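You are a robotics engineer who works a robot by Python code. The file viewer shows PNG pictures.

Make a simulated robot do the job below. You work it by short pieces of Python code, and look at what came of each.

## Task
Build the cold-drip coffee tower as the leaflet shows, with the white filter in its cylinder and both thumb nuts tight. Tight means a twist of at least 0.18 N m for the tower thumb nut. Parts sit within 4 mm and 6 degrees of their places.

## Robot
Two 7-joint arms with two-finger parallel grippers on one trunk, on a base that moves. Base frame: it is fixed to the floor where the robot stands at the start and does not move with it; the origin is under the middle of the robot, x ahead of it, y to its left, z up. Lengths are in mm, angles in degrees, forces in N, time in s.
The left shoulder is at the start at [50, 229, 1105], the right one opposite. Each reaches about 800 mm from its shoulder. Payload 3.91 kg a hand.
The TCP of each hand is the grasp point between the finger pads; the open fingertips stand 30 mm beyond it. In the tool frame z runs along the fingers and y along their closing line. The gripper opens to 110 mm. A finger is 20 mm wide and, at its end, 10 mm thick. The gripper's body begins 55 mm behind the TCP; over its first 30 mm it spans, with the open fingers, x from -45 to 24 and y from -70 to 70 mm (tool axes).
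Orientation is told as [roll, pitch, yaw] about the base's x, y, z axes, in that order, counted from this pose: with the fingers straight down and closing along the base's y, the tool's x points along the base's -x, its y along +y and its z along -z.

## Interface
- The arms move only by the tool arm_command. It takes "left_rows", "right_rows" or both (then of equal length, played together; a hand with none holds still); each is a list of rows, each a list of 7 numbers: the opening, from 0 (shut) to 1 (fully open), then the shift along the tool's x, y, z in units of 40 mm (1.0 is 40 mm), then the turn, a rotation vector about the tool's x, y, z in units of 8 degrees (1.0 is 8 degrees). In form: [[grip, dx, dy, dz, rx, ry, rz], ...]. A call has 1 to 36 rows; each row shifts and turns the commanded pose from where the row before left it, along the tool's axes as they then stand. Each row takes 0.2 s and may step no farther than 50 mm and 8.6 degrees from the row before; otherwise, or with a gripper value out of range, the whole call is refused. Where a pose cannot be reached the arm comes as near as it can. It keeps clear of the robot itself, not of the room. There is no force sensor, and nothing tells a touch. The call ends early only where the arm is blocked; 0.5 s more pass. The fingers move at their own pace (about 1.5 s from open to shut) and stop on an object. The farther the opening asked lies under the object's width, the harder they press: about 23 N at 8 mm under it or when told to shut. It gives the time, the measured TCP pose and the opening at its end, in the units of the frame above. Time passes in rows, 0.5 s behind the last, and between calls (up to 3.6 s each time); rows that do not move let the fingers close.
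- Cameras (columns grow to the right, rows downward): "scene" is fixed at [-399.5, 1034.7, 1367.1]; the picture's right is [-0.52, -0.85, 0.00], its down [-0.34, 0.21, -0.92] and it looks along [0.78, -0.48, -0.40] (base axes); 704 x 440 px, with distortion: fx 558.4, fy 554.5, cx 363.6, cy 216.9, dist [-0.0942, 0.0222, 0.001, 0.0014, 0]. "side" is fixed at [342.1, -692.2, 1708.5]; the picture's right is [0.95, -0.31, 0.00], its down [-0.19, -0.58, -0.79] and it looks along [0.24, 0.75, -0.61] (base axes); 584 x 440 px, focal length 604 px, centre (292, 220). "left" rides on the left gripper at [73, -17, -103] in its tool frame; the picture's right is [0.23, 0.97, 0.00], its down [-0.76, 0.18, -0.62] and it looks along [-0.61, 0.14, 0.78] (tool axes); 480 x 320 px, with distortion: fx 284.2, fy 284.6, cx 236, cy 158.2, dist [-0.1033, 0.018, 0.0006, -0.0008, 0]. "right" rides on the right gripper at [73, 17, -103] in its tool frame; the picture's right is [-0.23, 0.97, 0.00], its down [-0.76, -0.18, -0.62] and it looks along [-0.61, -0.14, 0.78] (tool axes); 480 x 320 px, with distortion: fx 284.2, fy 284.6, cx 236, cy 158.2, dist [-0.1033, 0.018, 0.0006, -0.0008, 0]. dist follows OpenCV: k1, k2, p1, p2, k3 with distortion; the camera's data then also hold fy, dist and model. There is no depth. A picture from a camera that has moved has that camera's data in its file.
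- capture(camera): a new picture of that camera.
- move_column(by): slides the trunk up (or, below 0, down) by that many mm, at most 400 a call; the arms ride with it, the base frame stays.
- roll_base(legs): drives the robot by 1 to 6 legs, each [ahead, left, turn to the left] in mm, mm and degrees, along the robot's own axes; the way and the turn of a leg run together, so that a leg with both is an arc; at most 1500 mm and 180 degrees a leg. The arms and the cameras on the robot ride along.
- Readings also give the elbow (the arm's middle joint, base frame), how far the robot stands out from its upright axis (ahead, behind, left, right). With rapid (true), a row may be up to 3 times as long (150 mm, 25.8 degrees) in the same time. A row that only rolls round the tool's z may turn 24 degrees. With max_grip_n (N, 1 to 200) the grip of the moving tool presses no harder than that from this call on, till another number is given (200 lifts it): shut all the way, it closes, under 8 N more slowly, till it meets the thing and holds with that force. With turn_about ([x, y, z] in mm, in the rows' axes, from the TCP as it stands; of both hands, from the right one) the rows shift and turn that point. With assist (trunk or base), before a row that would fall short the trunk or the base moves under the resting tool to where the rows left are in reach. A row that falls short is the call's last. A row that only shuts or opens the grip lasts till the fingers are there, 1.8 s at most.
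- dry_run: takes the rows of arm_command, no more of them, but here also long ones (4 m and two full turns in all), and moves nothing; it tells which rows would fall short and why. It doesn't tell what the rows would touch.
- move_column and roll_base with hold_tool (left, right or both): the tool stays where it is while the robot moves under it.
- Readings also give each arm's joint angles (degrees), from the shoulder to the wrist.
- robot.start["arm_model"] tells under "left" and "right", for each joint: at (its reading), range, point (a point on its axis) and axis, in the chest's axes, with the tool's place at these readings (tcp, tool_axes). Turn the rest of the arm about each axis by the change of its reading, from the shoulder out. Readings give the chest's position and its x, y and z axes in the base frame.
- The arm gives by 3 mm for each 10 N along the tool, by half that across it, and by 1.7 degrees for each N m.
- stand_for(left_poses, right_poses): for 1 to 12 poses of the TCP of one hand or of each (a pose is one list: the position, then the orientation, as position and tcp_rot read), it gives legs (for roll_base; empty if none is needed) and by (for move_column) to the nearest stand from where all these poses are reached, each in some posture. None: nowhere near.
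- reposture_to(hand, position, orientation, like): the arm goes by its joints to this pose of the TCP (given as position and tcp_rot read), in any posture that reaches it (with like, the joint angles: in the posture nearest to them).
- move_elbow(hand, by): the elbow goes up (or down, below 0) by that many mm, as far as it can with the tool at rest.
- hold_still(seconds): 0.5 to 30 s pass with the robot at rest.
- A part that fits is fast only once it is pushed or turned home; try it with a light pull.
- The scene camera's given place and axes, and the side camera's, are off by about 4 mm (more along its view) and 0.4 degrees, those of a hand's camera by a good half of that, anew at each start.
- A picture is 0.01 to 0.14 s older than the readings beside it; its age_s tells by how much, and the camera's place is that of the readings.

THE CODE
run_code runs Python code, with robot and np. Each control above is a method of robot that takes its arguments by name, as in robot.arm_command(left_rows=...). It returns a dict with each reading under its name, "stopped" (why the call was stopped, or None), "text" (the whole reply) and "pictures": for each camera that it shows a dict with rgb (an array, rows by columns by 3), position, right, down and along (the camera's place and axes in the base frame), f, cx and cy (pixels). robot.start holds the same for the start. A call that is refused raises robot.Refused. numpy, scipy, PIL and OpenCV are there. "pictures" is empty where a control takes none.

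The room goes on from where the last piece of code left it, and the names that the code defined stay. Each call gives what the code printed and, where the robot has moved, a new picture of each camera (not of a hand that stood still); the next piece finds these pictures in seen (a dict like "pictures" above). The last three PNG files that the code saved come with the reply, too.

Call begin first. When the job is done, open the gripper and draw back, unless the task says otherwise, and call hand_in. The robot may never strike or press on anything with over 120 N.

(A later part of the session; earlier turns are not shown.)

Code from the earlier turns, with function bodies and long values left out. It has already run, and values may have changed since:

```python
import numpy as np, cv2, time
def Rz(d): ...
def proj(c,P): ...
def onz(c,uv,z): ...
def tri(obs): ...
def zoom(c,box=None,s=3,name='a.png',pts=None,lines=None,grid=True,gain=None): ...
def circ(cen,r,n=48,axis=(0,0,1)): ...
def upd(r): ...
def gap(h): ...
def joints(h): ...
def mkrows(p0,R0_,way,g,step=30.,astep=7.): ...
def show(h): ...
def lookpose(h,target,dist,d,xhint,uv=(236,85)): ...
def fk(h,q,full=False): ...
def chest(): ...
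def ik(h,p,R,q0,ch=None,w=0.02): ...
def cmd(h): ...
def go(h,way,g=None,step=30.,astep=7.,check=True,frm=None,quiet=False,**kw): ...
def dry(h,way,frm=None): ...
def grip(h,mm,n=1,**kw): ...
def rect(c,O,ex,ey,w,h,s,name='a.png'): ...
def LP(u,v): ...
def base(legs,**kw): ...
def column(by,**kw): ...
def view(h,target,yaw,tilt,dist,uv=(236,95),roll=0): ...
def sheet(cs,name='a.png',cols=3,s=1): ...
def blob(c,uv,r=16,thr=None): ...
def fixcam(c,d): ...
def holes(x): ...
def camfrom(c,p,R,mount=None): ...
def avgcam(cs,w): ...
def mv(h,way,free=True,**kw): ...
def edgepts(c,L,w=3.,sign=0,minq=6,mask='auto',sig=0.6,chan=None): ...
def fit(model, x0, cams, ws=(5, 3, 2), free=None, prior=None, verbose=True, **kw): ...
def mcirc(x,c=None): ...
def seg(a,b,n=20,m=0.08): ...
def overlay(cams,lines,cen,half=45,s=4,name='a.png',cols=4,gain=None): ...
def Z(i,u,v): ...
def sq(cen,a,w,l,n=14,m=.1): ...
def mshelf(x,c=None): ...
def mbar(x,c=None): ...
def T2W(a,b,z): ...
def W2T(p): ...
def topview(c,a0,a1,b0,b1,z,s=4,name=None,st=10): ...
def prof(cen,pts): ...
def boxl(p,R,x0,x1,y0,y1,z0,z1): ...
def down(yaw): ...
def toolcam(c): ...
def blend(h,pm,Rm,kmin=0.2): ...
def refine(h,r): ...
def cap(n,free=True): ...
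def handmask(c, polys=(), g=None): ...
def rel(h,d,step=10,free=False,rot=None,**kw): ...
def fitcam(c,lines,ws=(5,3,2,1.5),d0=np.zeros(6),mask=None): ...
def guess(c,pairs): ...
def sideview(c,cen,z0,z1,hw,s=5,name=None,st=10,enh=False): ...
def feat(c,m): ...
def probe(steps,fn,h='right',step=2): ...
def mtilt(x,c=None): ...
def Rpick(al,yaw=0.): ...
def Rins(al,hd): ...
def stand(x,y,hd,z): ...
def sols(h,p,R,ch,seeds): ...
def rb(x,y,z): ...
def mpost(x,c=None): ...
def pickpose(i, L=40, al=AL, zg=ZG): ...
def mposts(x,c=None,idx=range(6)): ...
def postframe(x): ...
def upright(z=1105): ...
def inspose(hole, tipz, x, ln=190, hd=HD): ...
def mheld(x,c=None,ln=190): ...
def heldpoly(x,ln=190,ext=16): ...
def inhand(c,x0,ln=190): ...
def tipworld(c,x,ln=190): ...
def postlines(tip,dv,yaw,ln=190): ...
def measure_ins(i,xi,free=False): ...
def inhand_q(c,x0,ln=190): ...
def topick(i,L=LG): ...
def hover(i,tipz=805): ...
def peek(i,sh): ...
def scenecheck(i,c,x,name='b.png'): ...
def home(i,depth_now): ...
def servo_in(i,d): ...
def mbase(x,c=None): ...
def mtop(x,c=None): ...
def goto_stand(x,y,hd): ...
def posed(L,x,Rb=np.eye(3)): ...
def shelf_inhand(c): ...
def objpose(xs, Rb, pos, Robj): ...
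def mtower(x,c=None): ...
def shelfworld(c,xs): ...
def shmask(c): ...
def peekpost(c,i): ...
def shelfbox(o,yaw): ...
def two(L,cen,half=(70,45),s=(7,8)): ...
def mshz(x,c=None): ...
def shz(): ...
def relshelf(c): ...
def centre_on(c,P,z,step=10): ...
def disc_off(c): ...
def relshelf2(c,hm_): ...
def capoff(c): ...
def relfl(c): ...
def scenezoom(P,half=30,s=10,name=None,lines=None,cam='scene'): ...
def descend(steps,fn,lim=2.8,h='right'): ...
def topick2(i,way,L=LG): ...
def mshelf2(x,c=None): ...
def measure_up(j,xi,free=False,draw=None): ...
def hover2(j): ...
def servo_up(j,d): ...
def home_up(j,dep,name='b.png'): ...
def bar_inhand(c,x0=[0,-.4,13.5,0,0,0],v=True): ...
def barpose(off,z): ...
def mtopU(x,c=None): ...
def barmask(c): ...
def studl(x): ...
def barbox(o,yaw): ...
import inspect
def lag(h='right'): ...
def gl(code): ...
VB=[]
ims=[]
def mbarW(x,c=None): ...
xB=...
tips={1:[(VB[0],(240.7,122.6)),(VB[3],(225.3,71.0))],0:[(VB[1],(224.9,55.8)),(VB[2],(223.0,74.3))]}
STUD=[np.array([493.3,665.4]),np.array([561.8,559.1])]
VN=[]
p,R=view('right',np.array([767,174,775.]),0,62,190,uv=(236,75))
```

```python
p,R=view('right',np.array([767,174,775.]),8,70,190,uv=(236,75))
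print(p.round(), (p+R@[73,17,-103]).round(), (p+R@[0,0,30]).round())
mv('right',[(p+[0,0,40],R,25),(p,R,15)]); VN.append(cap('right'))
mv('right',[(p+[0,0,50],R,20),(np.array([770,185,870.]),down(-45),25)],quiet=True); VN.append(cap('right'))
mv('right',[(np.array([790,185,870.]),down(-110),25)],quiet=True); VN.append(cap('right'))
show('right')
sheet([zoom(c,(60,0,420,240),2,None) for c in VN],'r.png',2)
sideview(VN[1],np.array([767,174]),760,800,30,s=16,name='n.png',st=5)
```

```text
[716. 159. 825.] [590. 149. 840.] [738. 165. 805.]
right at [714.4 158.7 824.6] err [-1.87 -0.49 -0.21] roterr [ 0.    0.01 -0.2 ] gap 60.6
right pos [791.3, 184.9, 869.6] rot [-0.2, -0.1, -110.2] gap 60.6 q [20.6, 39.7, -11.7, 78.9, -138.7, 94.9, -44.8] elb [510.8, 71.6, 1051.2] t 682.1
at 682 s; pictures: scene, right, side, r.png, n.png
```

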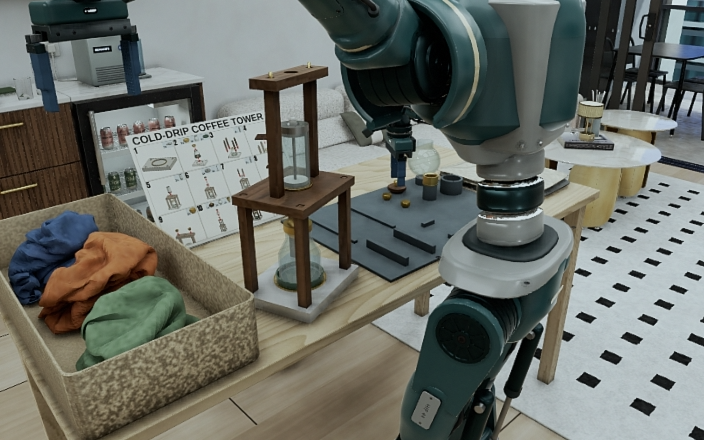

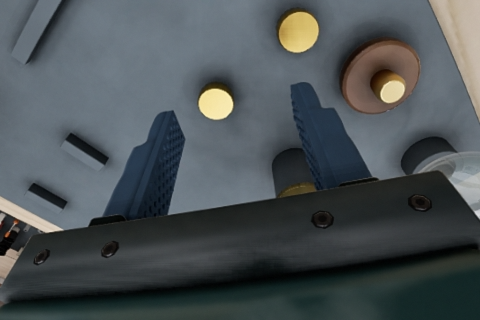

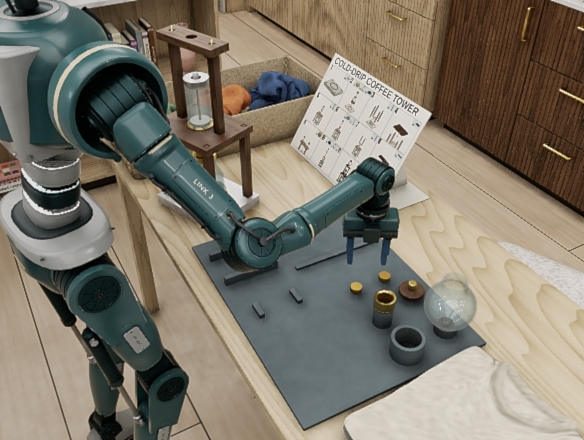

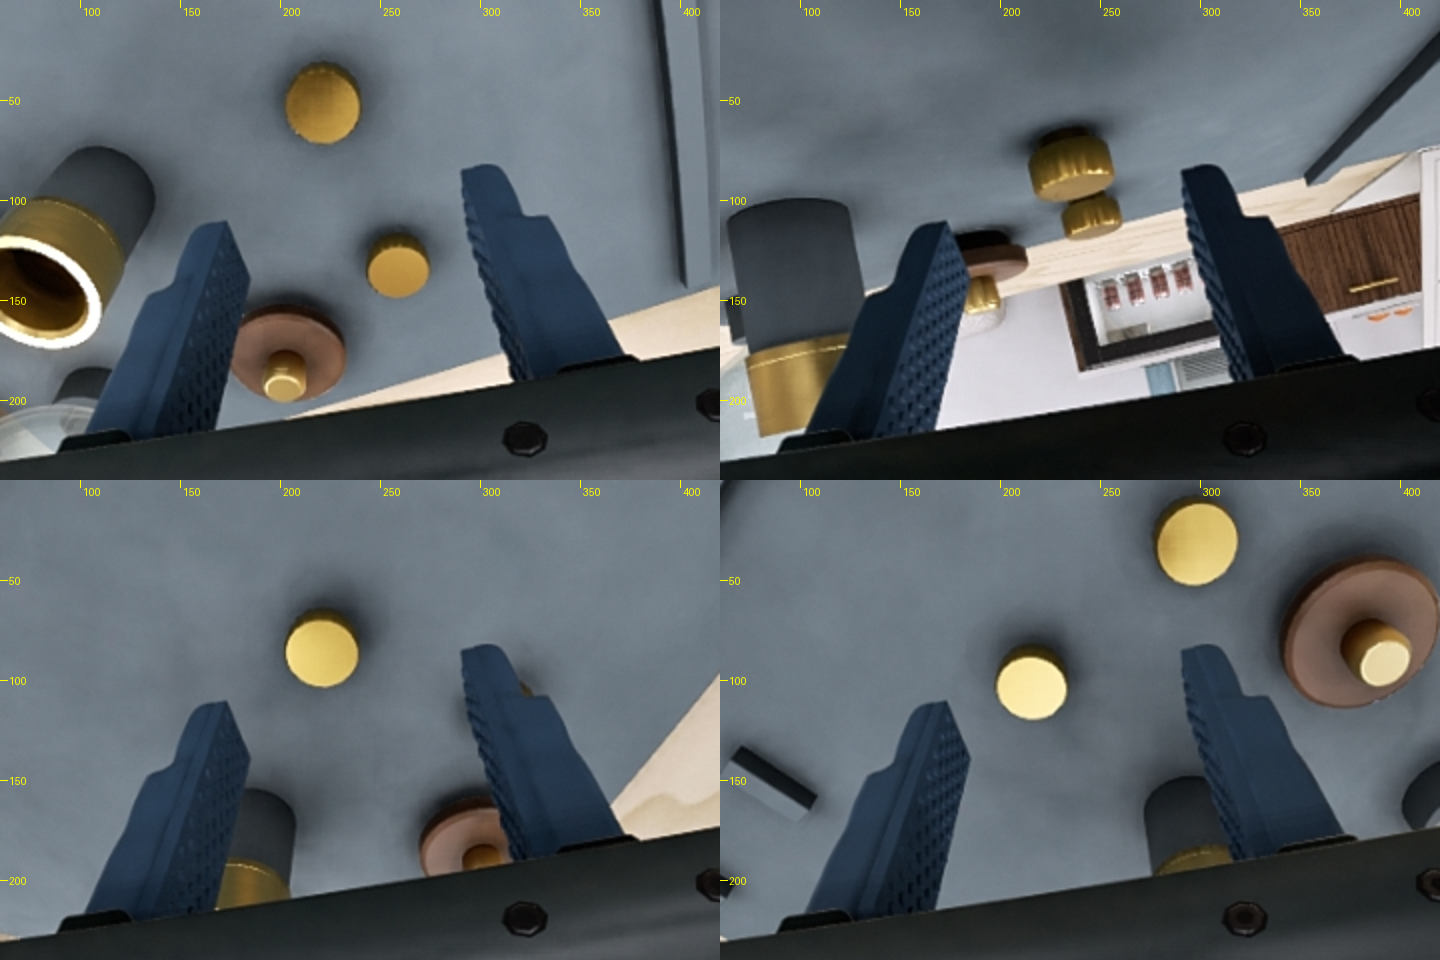

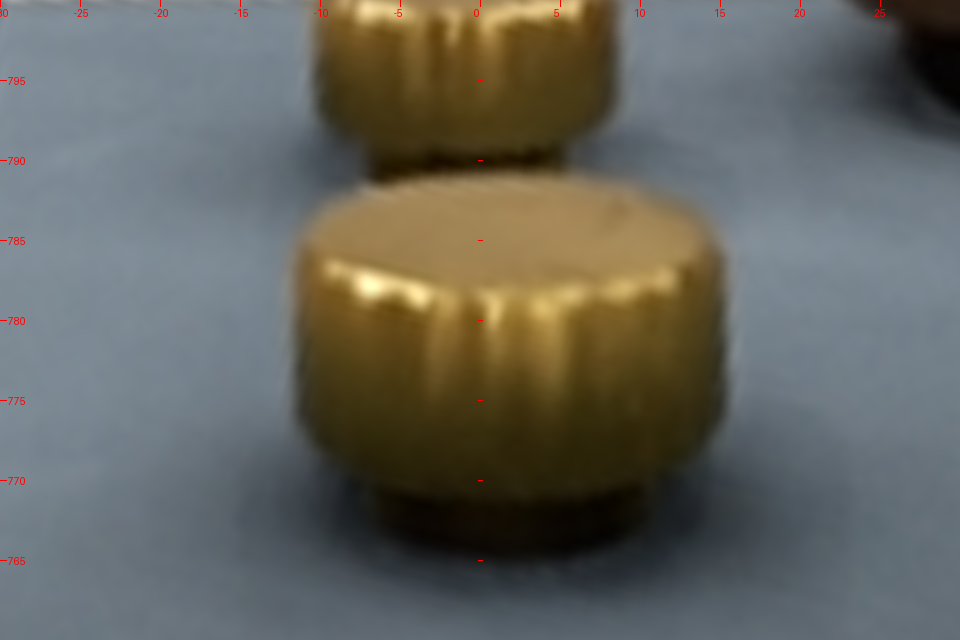

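```python
xa=fit(mcirc,np.array([767,173,785.5,12.6]),[VN[0],VN[2],VN[3]],ws=(5,3,2,1.5))
xb2=fit(mcirc,np.array([842,188,785.5,12.6]),[VN[0],VN[3]],ws=(5,3,2,1.5))
for z in (785.5,):
    for c in (VN[0],VN[2],VN[3]):
        print(fit(mcirc,np.array([xa[0],xa[1],z,12.6]),[c],ws=(3,2,1.5),free=[0,1,3],verbose=False))
ims=[]
for c in VN:
    uv=proj(c,np.array([[xa[0],xa[1],780]]))[0]
    ims.append(zoom(c,(int(uv[0])-30,int(uv[1])-28,int(uv[0])+30,int(uv[1])+28),9,None,lines=mcirc(xa)+[circ([xa[0],xa[1],768],9)]))
sheet(ims,'r.png',2)
rel('right',[0,0,40],step=20,free=True,quiet=True)
keep=cmd('right')
r=upd(robot.move_elbow(hand='right',by=180)); show('right'); print(lag())
```

```text
fit [765.98 172.5  786.92  12.7 ] n 175 med 0.57
fit [839.4  186.61 787.36  12.51] n 122 med 0.26
[766.8  172.15 785.5   12.75]
[765.62 170.91 785.5   12.65]
[765.42 172.51 785.5   12.69]
right pos [792.2, 184.7, 911.0] rot [-0.1, 0.0, -110.1] gap 60.6 q [85.2, 63.6, -115.2, 83.4, -88.7, 60.4, -26.8] elb [590.8, 19.9, 1246.5] t 685.8
(array([ 1.6, -0.5,  1.4]), array([ 0.06, -0.01, -0.03]))
at 686 s; pictures: scene, right, side, r.png
```

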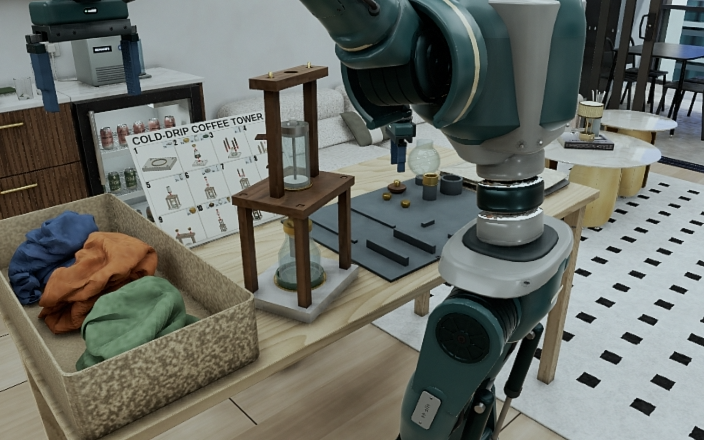

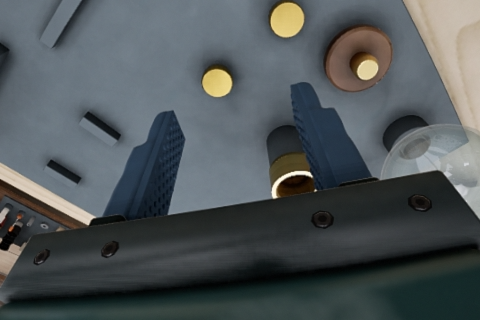

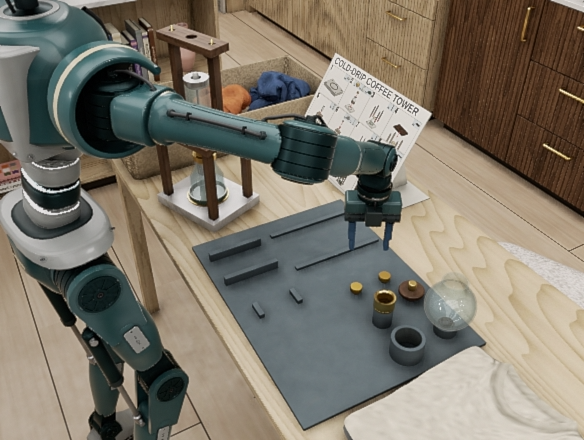

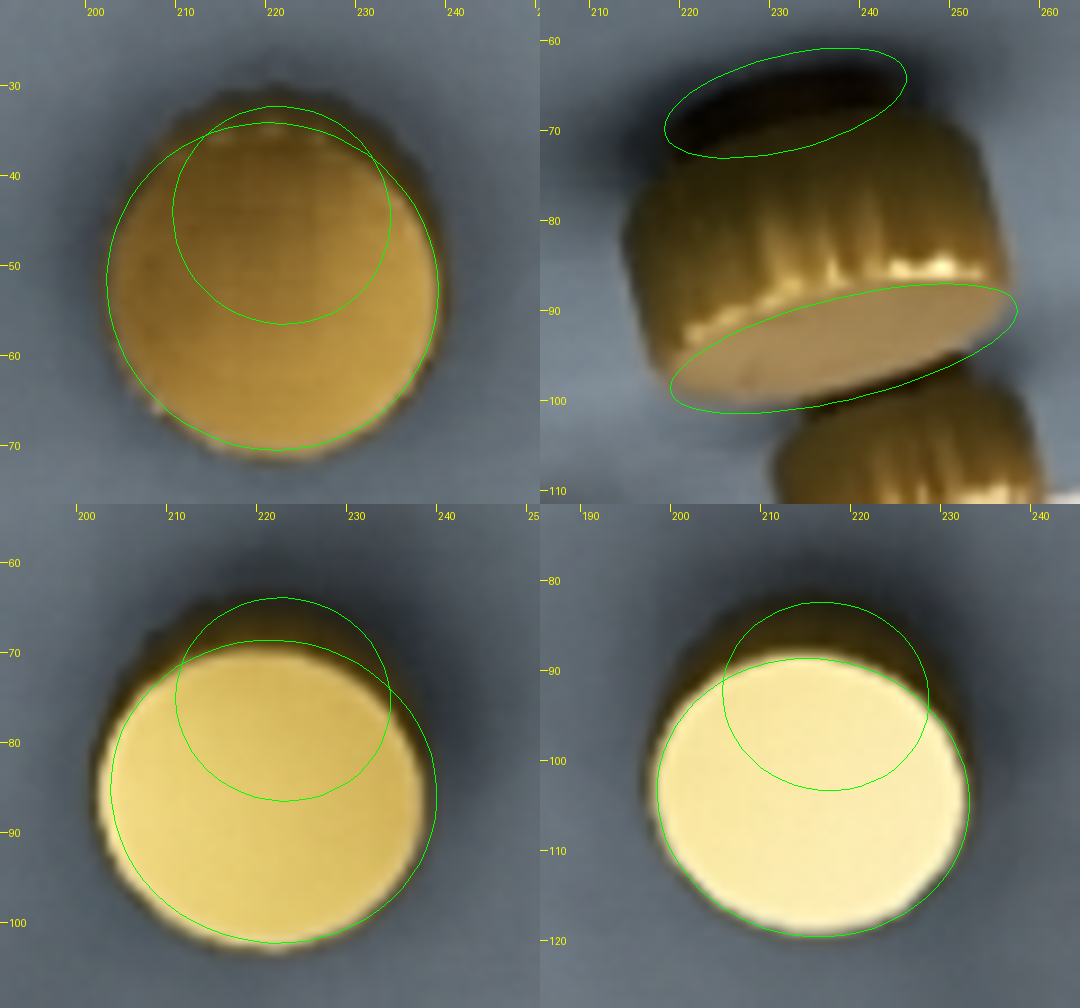

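```python
grip('right',42)
mv('right',[(np.array([766,172,870.]),down(-100),20),(np.array([766,172,825.]),down(-100),15)])
c=cap('right')
x_=fit(mcirc,np.array([766,172,786.5,12.6]),[c],ws=(4,3,2,1.5),free=[0,1,3]); print(c['est'][0])
show('right')
zoom(c,(120,20,360,200),4,'r.png',lines=mcirc(x_))
```

```text
right gap 42.6 pos [792.4, 184.9, 911.0] 
right at [766.  173.3 824.4] err [-0.   1.3 -0.6] roterr [ 0.12  0.08 -0.3 ] gap 42.6
fit [765.3  172.18 786.5   12.53] n 61 med 0.1
[765.92 172.18 825.01]
right pos [766.0, 173.3, 824.4] rot [-0.1, 0.1, -100.3] gap 42.6 q [73.8, 60.5, -116.6, 78.9, -90.7, 48.7, -35.9] elb [590.7, 31.3, 1213.5] t 688.0
at 688 s; pictures: scene, right, side, r.png
```

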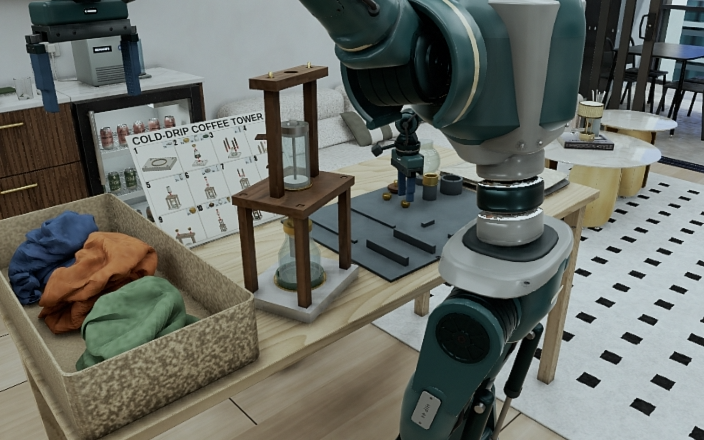

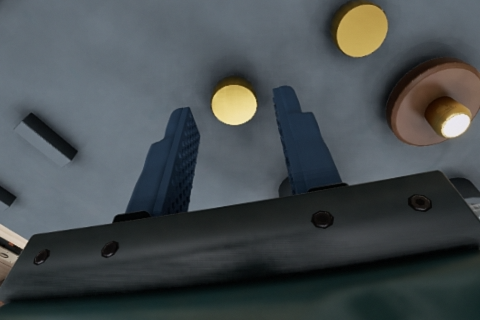

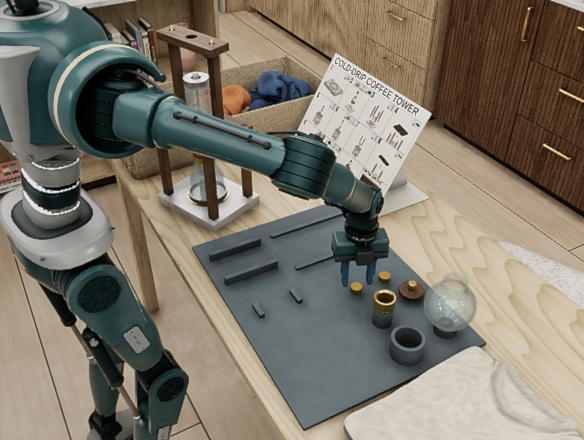

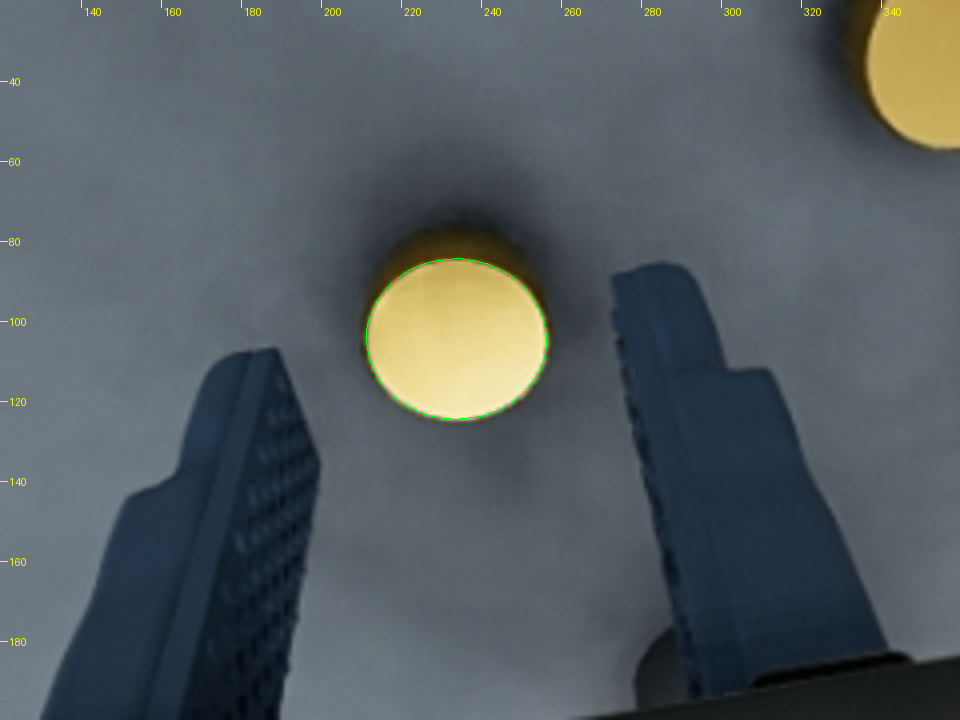

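```python
def yawof(R): return np.degrees(np.arctan2(-R[1,0],-R[0,0]))
def twist(deg,dz=0.,sd=8.,free=False,h='right'):
    # deg>0: anticlockwise from above
    p,R=cmd(h); n=int(np.ceil(abs(deg)/sd-1e-9))
    way=[(p+[0,0,dz*(i+1)/n],Rz(deg*(i+1)/n)@R,40) for i in range(n)]
    return mv(h,way,free=free,quiet=True)
def mnutT(x,c=None): return [circ(x[:3],x[3])]
def nut_inhand(c,x0=(0,-0.4,15.5,12.53),free=(0,1,2),w=(4,3,2,1.5)):
    return fit(mnutT,np.array(x0,float),[toolcam(c)],ws=w,free=list(free),verbose=False,mask=handmask(c))
mv('right',[(np.array([765.6,172.1,802.]),down(-100),8)])
c0=cap('right'); print('before',nut_inhand(c0),nut_inhand(c0,free=(0,1,3)))
grip('right',16,max_grip_n=8)
c1=cap('right',free=False); print('grip1',nut_inhand(c1),nut_inhand(c1,free=(0,1,3)))
grip('right',42)
twist(90,free=True)
c2=cap('right'); print('turned',nut_inhand(c2),nut_inhand(c2,free=(0,1,3)))
grip('right',16,max_grip_n=14)
c3=cap('right',free=False); xn=nut_inhand(c3); print('grip2',xn,nut_inhand(c3,free=(0,1,3)))
show('right')
sheet([zoom(toolcam(c),(170,60,310,180),5,None,lines=mnutT(nut_inhand(c))) for c in (c0,c1,c2,c3)],'r.png',2)
```

```text
right at [764.5 171.5 802.2] err [-1.1 -0.6  0.2] roterr [ 0.12  0.08 -0.3 ] gap 42.6
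before [ 0.94 -0.17 15.73 12.53] [ 1.08 -0.14 15.5  12.51]
right gap 26.7 pos [764.6, 171.6, 802.0] 
grip1 [ 0.8  -0.36 15.77 12.53] [ 0.97 -0.32 15.5  12.5 ]
right gap 41.9 pos [764.6, 171.6, 802.0] 
turned [ 0.15  0.58 15.48 12.53] [ 0.13  0.57 15.5  12.53]
right gap 26.8 pos [765.2, 172.8, 802.1] 
grip2 [ 0.27 -0.47 16.32 12.53] [ 0.77 -0.35 15.5  12.44]
right pos [765.2, 172.8, 802.1] rot [0.1, -0.1, -9.9] gap 26.8 q [70.6, 57.9, -117.0, 74.8, -89.4, 45.3, -127.6] elb [596.7, 39.2, 1203.2] t 697.4
at 697 s; pictures: scene, right, side, r.png
```

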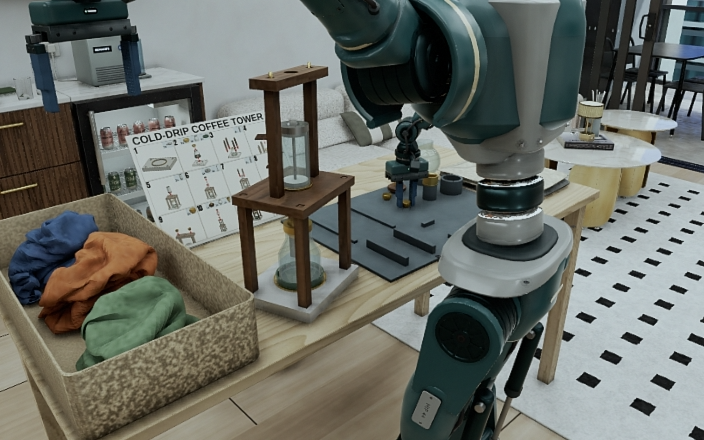

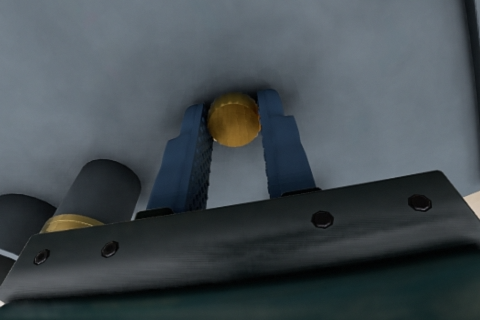

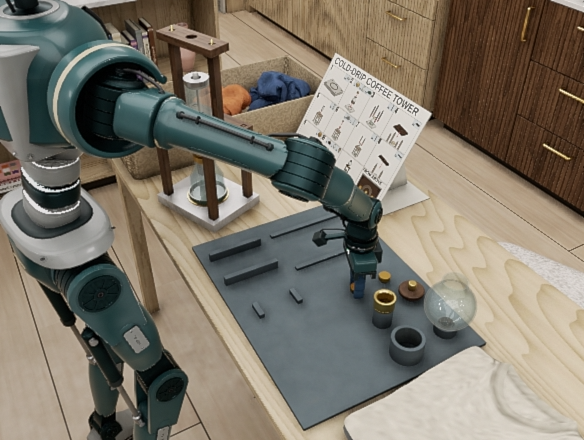

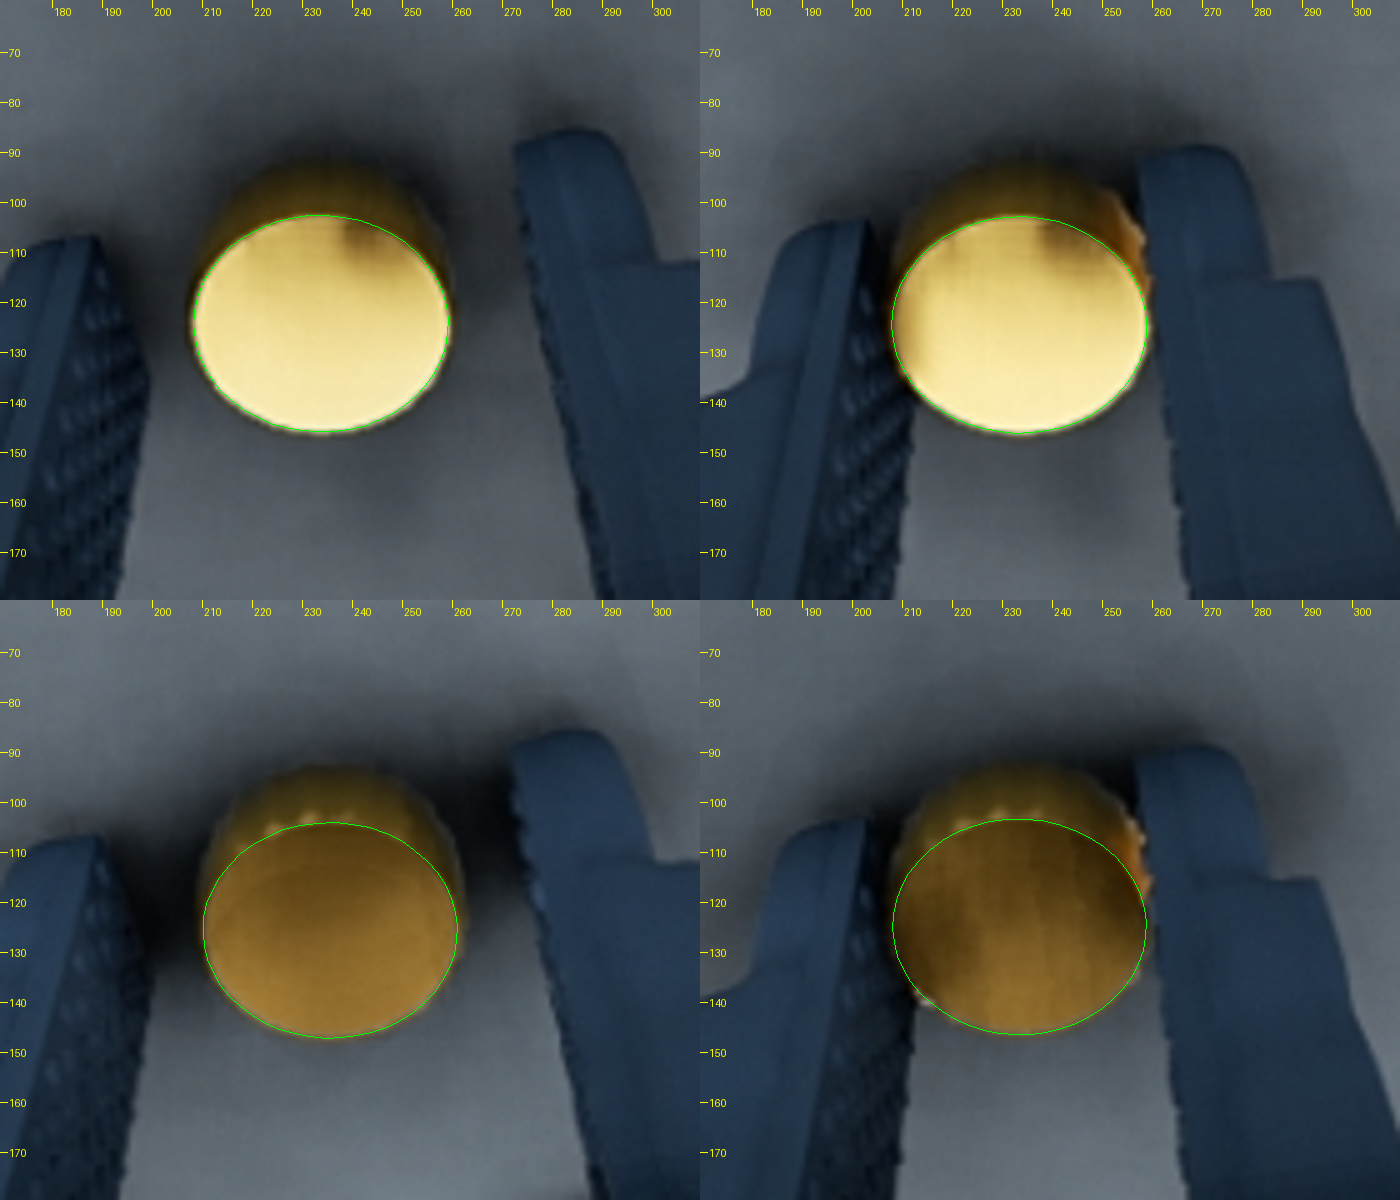

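```python
grip('right',16,max_grip_n=16)
rel('right',[0,0,30],step=8,free=True,quiet=True)
c4=cap('right'); print(nut_inhand(c4,free=(0,1,3)), gap('right'))
mv('right',[(np.array([760,180,950.]),down(-10),25),(np.array([700,230,1180.]),down(-10),30),(np.array([650,400,1300.]),down(-10),30),(np.array([*STUD[1],1300.]),down(-10),25),(np.array([*STUD[1],1284.]),down(-10),10)])
c5=cap('right'); print(nut_inhand(c5,free=(0,1,3)), gap('right')); show('right')
zoom(c5,(140,0,340,160),5,'r.png')
```

```text
right gap 26.5 pos [765.2, 172.8, 802.1] 
[ 0.77 -0.27 15.5  12.36] 26.5
right at [ 561.6  559.4 1284.4] err [-0.2  0.3  0.4] roterr [ 0.08 -0.12  0.1 ] gap 26.5
[ 0.7  -0.26 15.5  12.42] 26.5
right pos [561.6, 559.4, 1284.4] rot [0.1, -0.1, -9.9] gap 26.5 q [122.3, 13.1, -91.7, 89.4, -58.7, 95.8, -69.4] elb [600.6, 263.2, 1431.7] t 705.8
at 706 s; pictures: scene, right, side, r.png
```

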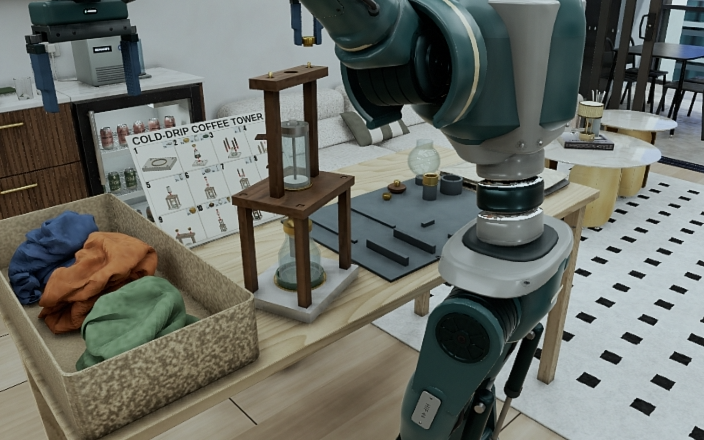

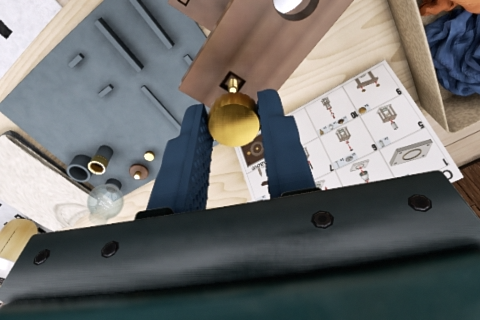

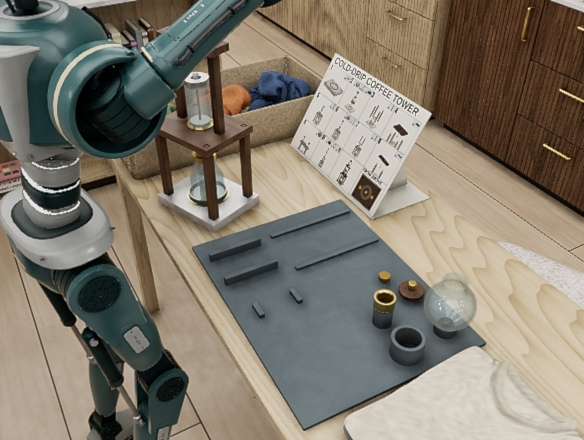

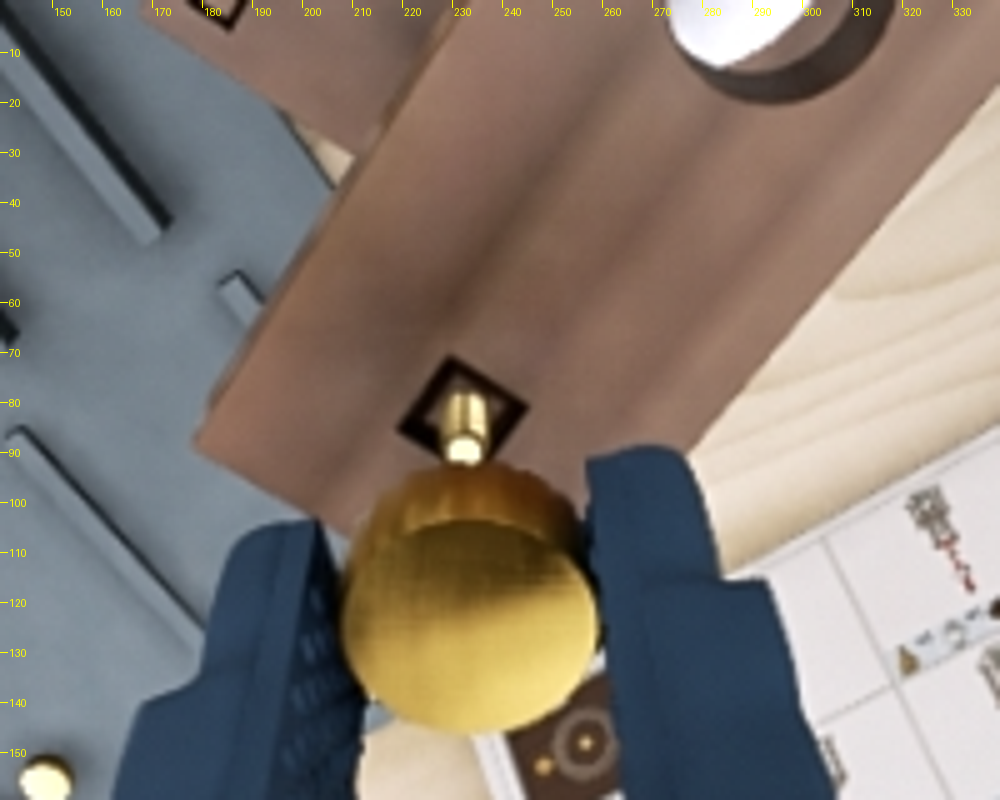

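```python
def msqT(x,c=None): return sq(x[:3],x[3],x[4],x[4],6,.2)
def mort_tool(c,Pw,ztop=1213.):
    # mortise in the tool frame, on a plane at the assumed height
    p,R=c['est']; t=R.T@(np.array([Pw[0],Pw[1],ztop])-p); d=R.T@Rz(-57.2)@[1,0,0]
    x0_=np.array([t[0],t[1],c['cmd'][0][2]-ztop,np.degrees(np.arctan2(d[1],d[0])),12.8])
    nutp=[tuple(q) for z in (15,29) for q in circ([0.6,-0.3,z],13.5,16)]
    m=handmask(c,polys=[nutp],g=26)
    st=[tuple(q) for z in (x0_[2]+2,x0_[2]-11) for q in circ([t[0],t[1],z],1.5,8)]
    m=m&handmask(c,polys=[st],g=26)
    return fit(msqT,x0_,[toolcam(c)],ws=(3,2,1.5),free=[0,1,4],verbose=False,mask=m)
def survey(Pw,turns):
    out=[]
    for d in turns:
        if d: twist(d,free=True)
        c=cap('right'); x_=mort_tool(c,Pw); out.append((c,x_))
        print(round(yawof(c['cmd'][1]),1),np.round(x_,2),'j7',joints('right')[6],np.round(c['est'][0],1))
    return out
rel('right',[0,0,7],step=7,free=True,quiet=True)
twist(-180,free=True)
SV=survey(STUD[1],[0,90,90,90])
sheet([zoom(toolcam(c),(205,55,260,105),11,None,lines=msqT(x_)) for c,x_ in SV],'r.png',2)
```

```text
170.1 [ 1.24  1.75 78.05 47.41 12.95] j7 90.1 [ 561.9  559.9 1290.7]
-99.8 [ -1.13   0.81  77.84 137.45  12.85] j7 13.3 [ 561.8  559.1 1291.2]
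-9.8 [  -0.87   -2.8    77.96 -132.54   12.89] j7 -69.2 [ 561.7  559.3 1290.6]
80.2 [  0.01  -0.25  77.53 -42.72  12.07] j7 -155.6 [ 561.2  559.7 1289.9]
at 732 s; pictures: scene, right, side, r.png
```

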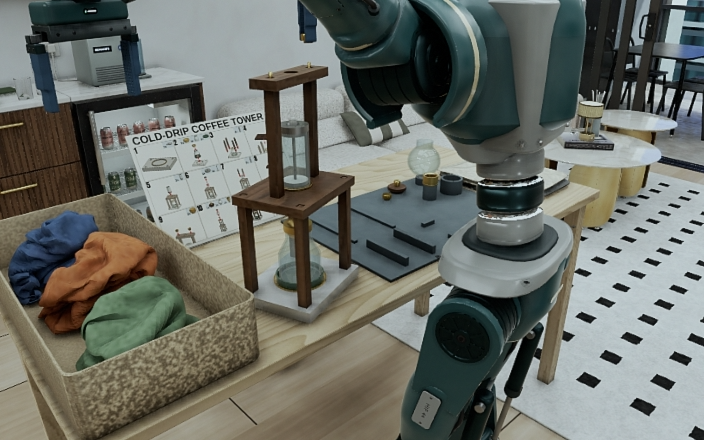

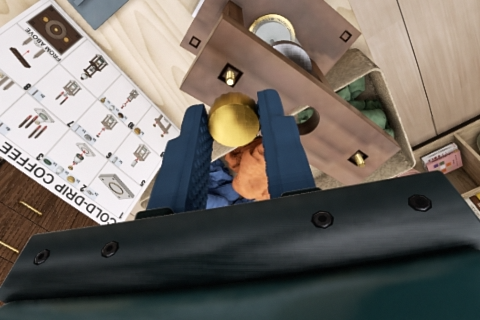

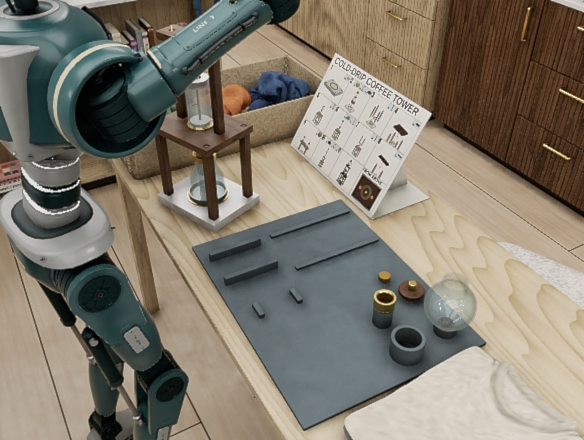

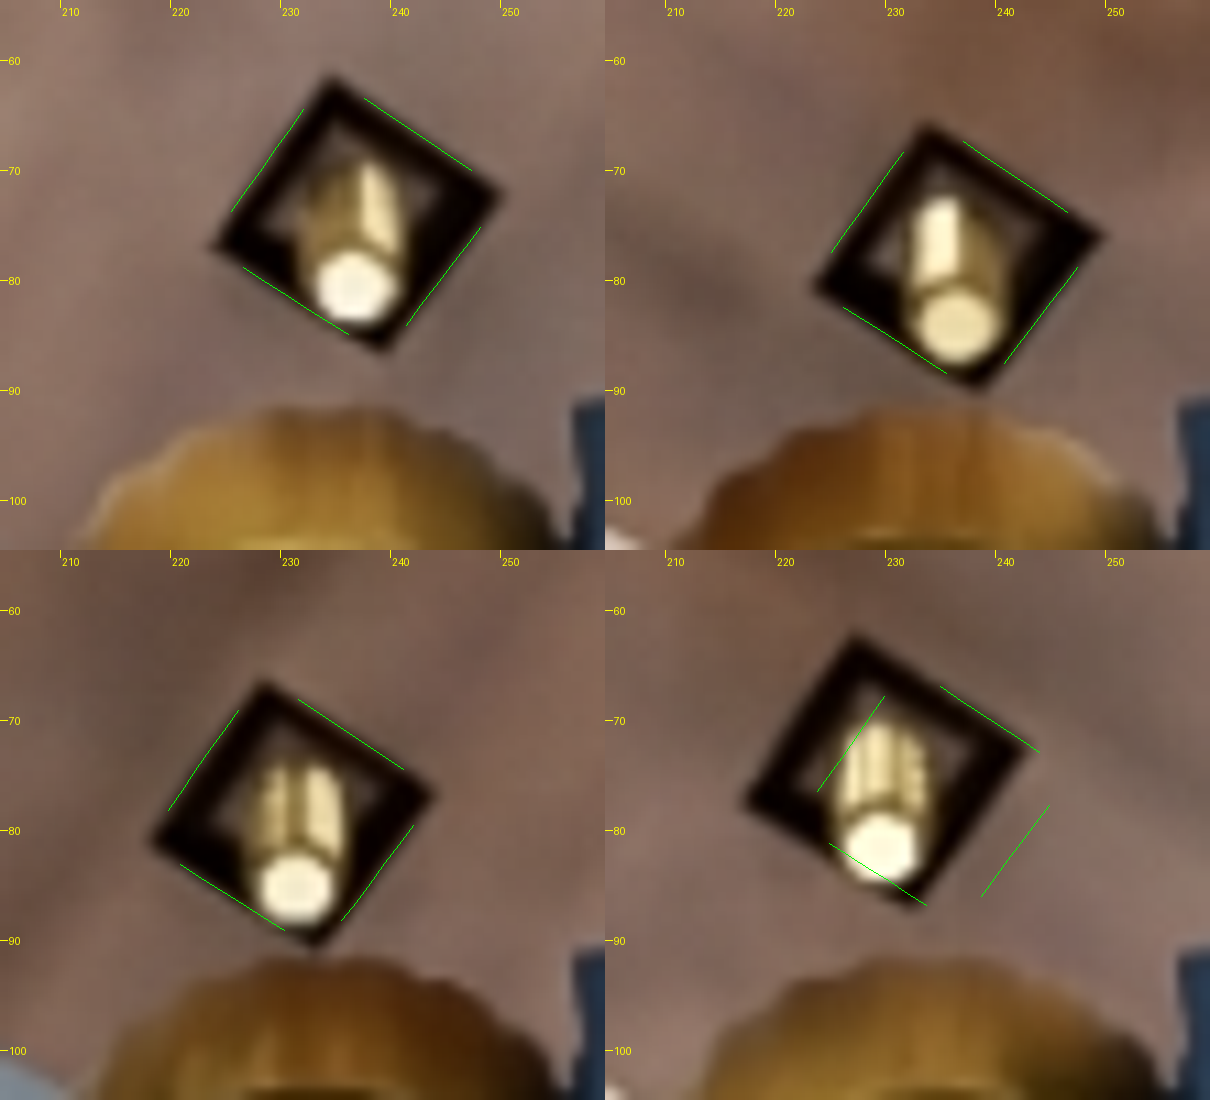

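```python
def mort_tool(c,Pw,ztop=1213.):
    p,R=c['est']; t=R.T@(np.array([Pw[0],Pw[1],ztop])-p); d=R.T@Rz(-57.2)@[1,0,0]
    zt=c['cmd'][0][2]-ztop; ct=toolcam(c)
    nutp=[tuple(q) for z in (15,29) for q in circ([0.6,-0.3,z],13.5,16)]
    m=handmask(c,polys=[nutp],g=26)
    # coarse: centroid of the dark mortise's hull
    g=c['rgb'].astype(float).sum(2); uv=proj(ct,np.array([[t[0],t[1],zt]]))[0]
    yy,xx=np.mgrid[:320,:480]; near=((xx-uv[0])**2+(yy-uv[1])**2<21**2)&(m>0)
    dk=near&(g<0.35*np.median(g[near]))
    hull=cv2.convexHull(np.column_stack([xx[dk],yy[dk]]).astype(np.float32)); M_=cv2.moments(hull); cu=(M_['m10']/M_['m00'],M_['m01']/M_['m00'])
    t=onz(ct,cu,zt)
    x0_=np.array([t[0],t[1],zt,np.degrees(np.arctan2(d[1],d[0])),12.8])
    st=[tuple(q) for z in (zt+2,zt-11) for q in circ([t[0],t[1],z],1.5,8)]
    m=m&handmask(c,polys=[st],g=26)
    return fit(msqT,x0_,[ct],ws=(2,1.5),free=[0,1,4],verbose=False,mask=m)
def solve_axis(obs):
    # obs: (R_cmd, xy in tool); xy = a + (R^T d)[:2]
    A_=[];b_=[]
    for R,xy in obs:
        A_.append(np.hstack([np.eye(2),R.T[:2,:2]])); b_.append(xy[:2])
    A_=np.vstack(A_); b_=np.hstack(b_); s_,*_=np.linalg.lstsq(A_,b_,rcond=None)
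    return s_[:2],s_[2:],(b_-A_@s_).round(2)
SV=[(c,mort_tool(c,STUD[1])) for c,_ in SV]
for c,x_ in SV: print(np.round(x_,2))
print('mortise',solve_axis([(c['cmd'][1],x_) for c,x_ in SV]))
tp=[(236.6,80.6),(236.4,84.2),(231.5,85.3),(229.5,81.6)]
ob=[]
for (c,x_),uv in zip(SV,tp):
    t=onz(toolcam(c),uv,67.5); t=fit(mnutT,np.array([*t,2.3]),[toolcam(c)],ws=(1.5,1.2),free=[0,1,3],verbose=False); print(np.round(t,2)); ob.append((c['cmd'][1],t))
print('tip',solve_axis(ob))
print([np.round(c['tcp'][0],1) for c,_ in SV],[np.round(c['camtcp'][0],1) for c,_ in SV], cmd('right')[0])
print([np.round(np.degrees(c['tcp'][1][:2,2]),2) for c,_ in SV])
```

```text
[ 1.24  1.75 78.05 47.41 12.95]
[ -1.16   0.79  77.84 137.45  12.88]
[  -0.9    -2.8    77.96 -132.54   12.92]
[  2.17  -2.88  77.53 -42.72  12.85]
mortise (array([ 0.34, -0.78]), array([ 1.09, -2.19]), array([-0.55,  0.57,  0.47,  0.12,  0.22, -0.05, -0.14, -0.64]))
[ 1.46  1.65 67.5   2.12]
[-0.92  1.02 67.5   2.13]
[-0.93 -2.38 67.5   2.03]
[ 1.76 -2.94 67.5   2.02]
tip (array([ 0.34, -0.66]), array([ 1.28, -1.92]), array([-0.48,  0.64,  0.42,  0.1 ,  0.31, -0.04, -0.26, -0.69]))
[array([ 562.2,  561.1, 1290.9]), array([ 561.9,  559.3, 1290.9]), array([ 562.1,  559.3, 1290.6]), array([ 560.8,  560.2, 1289.4])] [array([ 562.1,  559.5, 1289.9]), array([ 561.7,  558.4, 1291.9]), array([ 561.2,  559.4, 1290.2]), array([ 561.1,  559.7, 1289.3])] [ 561.42  559.53 1290.28]
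[array([ 0.16, -0.23]), array([0.23, 0.16]), array([0.28, 0.46]), array([-0.39,  0.07])]
at 732 s; pictures: none, as the robot has not moved
```

```python
def tip_tool(c,Pw,zt=1222.8):
    x_=mort_tool(c,Pw,1212.4); z=c['cmd'][0][2]-zt
    t=fit(mnutT,np.array([x_[0],x_[1]+0.1,z,2.1]),[toolcam(c)],ws=(2,1.5,1.2),free=[0,1,3],verbose=False)
    return x_,t
rel('right',[1.7,-1.6,0],step=4,free=False,quiet=True)
c=cap('right'); x_,t=tip_tool(c,STUD[1]); print(np.round(x_,2),np.round(t,2),cmd('right')[0],lag())
rel('right',[0,0,-5],step=5,free=False,quiet=True)
c=cap('right'); x_,t=tip_tool(c,STUD[1]); print(np.round(x_,2),np.round(t,2),cmd('right')[0],lag())
a=zoom(toolcam(c),(190,55,280,155),8,None,lines=msqT(x_)+mnutT(t))
b=scenezoom(np.array([*STUD[1],1240.]),28,14,None)
sheet([a,b],'r.png',2)
```

```text
[  1.44  -0.81  77.88 -42.5   12.83] [ 1.16 -0.69 67.48  2.05] [ 563.02  558.07 1290.48] (array([-0.2,  0. , -0.1]), array([-0.02,  0.05,  0.31]))
[  0.27  -0.84  73.08 -42.45  12.88] [ 0.1  -0.82 62.68  2.07] [ 563.06  557.8  1285.68] (array([ 0.2, -0.4,  0.6]), array([-0.03,  0.06,  0.25]))
at 733 s; pictures: scene, right, side, r.png
```

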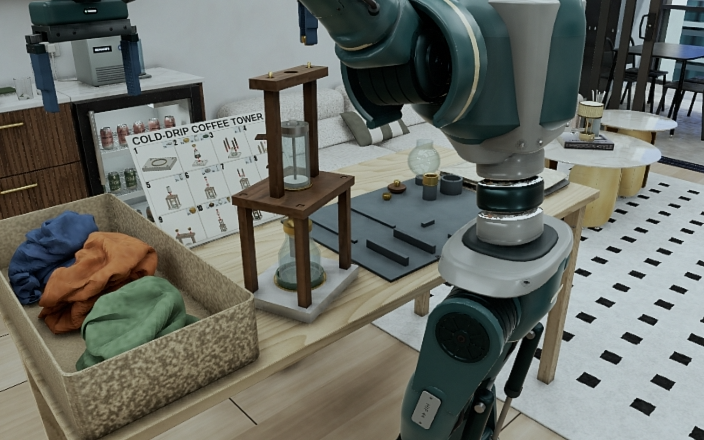

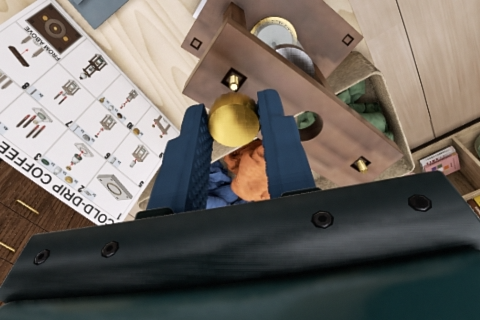

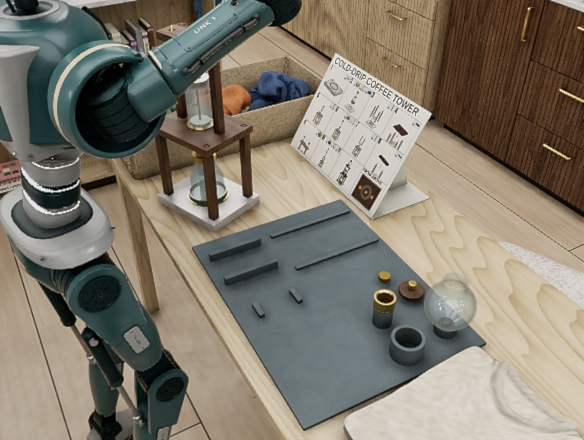

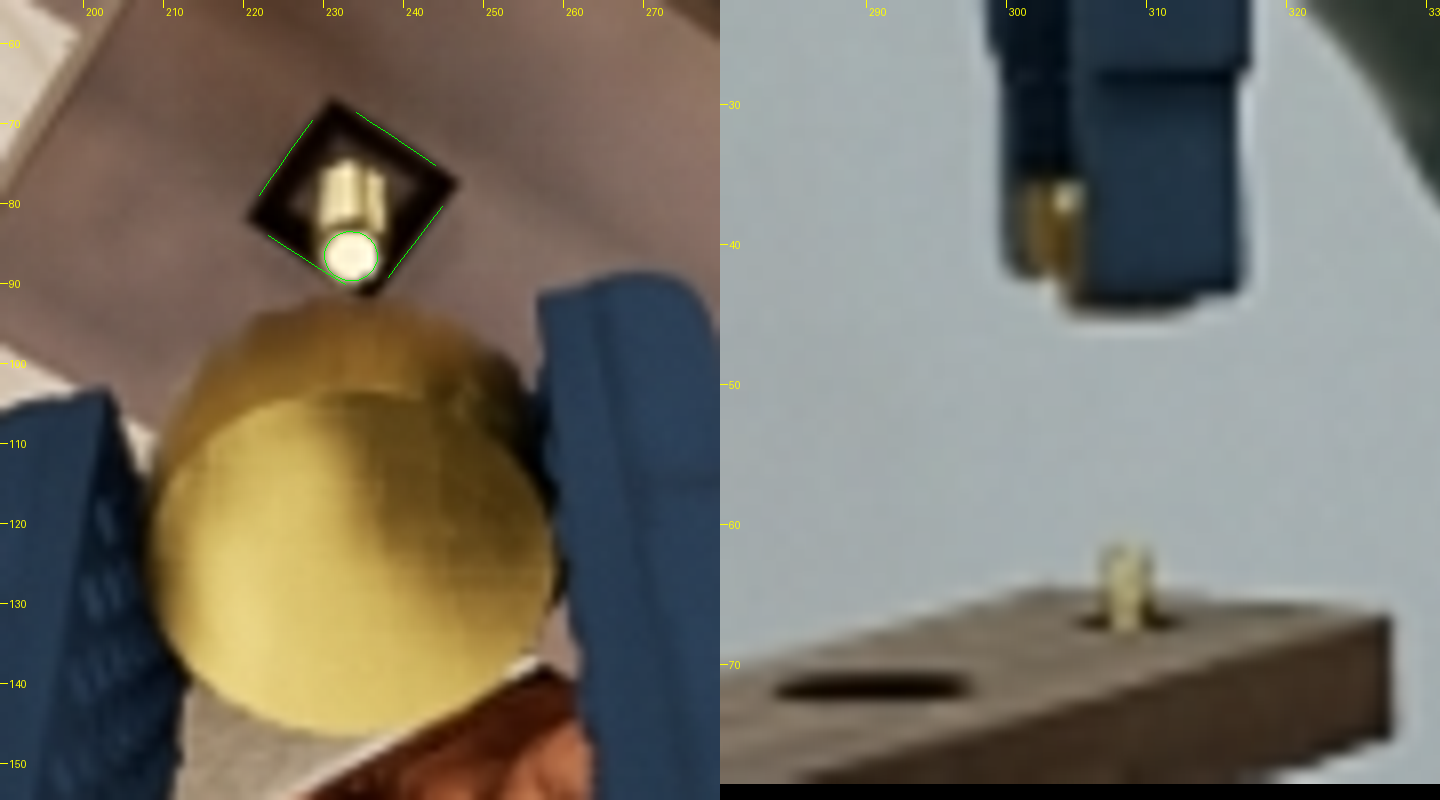

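```python
BSH=np.array([175.0,55.0,63.9,12.9,12.9])
def mbarT(x,c=None):
    # origin at a mortise; x axis toward that end
    o=np.array(x[:3])-Rz(x[3])@[BSH[2],0,0]
    L_=mbarW([*o,x[3],*BSH]); return L_[:5]+L_[9:]
def bar_tool(c,i,x0_=None,free=(0,1,2,3),g=26):
    p,R=c['est']; t=R.T@(np.array([*STUD[i],1212.4])-p); d=R.T@Rz(-57.2+(180 if i==0 else 0))@[1,0,0]
    x0_=np.array([*t,np.degrees(np.arctan2(d[1],d[0]))])
    nutp=[tuple(q) for z in (14,31) for q in circ([0.6,-0.3,z],14,16)]
    m=handmask(c,polys=[nutp],g=g)
    return fit(mbarT,x0_,[toolcam(c)],ws=(4,3,2,1.5),free=list(free),verbose=False,mask=m)
STUD[1]=np.array([562.9,557.9])
print('ref',np.round(bar_tool(c,1),2),'mortise',np.round(x_,2))
for c_,xm in SV: print(np.round(bar_tool(c_,1),2),np.round(xm,2))
rel('right',[0,0.5,-12],step=6,quiet=True)
c=cap('right'); print(np.round(cmd('right')[0],1),np.round(bar_tool(c,1),2),lag())
rel('right',[0,0,-12],step=6,quiet=True)
c=cap('right'); xt=bar_tool(c,1); print(np.round(cmd('right')[0],1),np.round(xt,2),lag())
a=zoom(toolcam(c),(120,0,420,220),3,None,lines=mbarT(xt))
b=scenezoom(np.array([*STUD[1],1230.]),22,15,None)
sheet([a,b],'r.png',2)
```

```text
ref [  0.36  -1.01  73.9  -42.52] mortise [  0.27  -0.84  73.08 -42.45  12.88]
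[ 3.66  1.28 71.66 46.7 ] [ 1.24  1.75 78.05 47.41 12.95]
[ -1.27   1.1   77.01 136.99] [ -1.16   0.79  77.84 137.45  12.88]
[  -1.21   -3.06   78.08 -132.86] [  -0.9    -2.8    77.96 -132.54   12.92]
[  2.27  -3.17  78.53 -43.33] [  2.17  -2.88  77.53 -42.72  12.85]
[ 563.2  558.3 1273.9] [  1.25  -0.94  62.48 -42.54] (array([-0.4,  0.1, -0.5]), array([-0.06,  0.04,  0.22]))
[ 562.9  558.1 1261.9] [  1.21  -0.75  49.11 -42.52] (array([-1.3,  1.2, -0.8]), array([-0.04,  0.04,  0.2 ]))
at 734 s; pictures: scene, right, side, r.png
```

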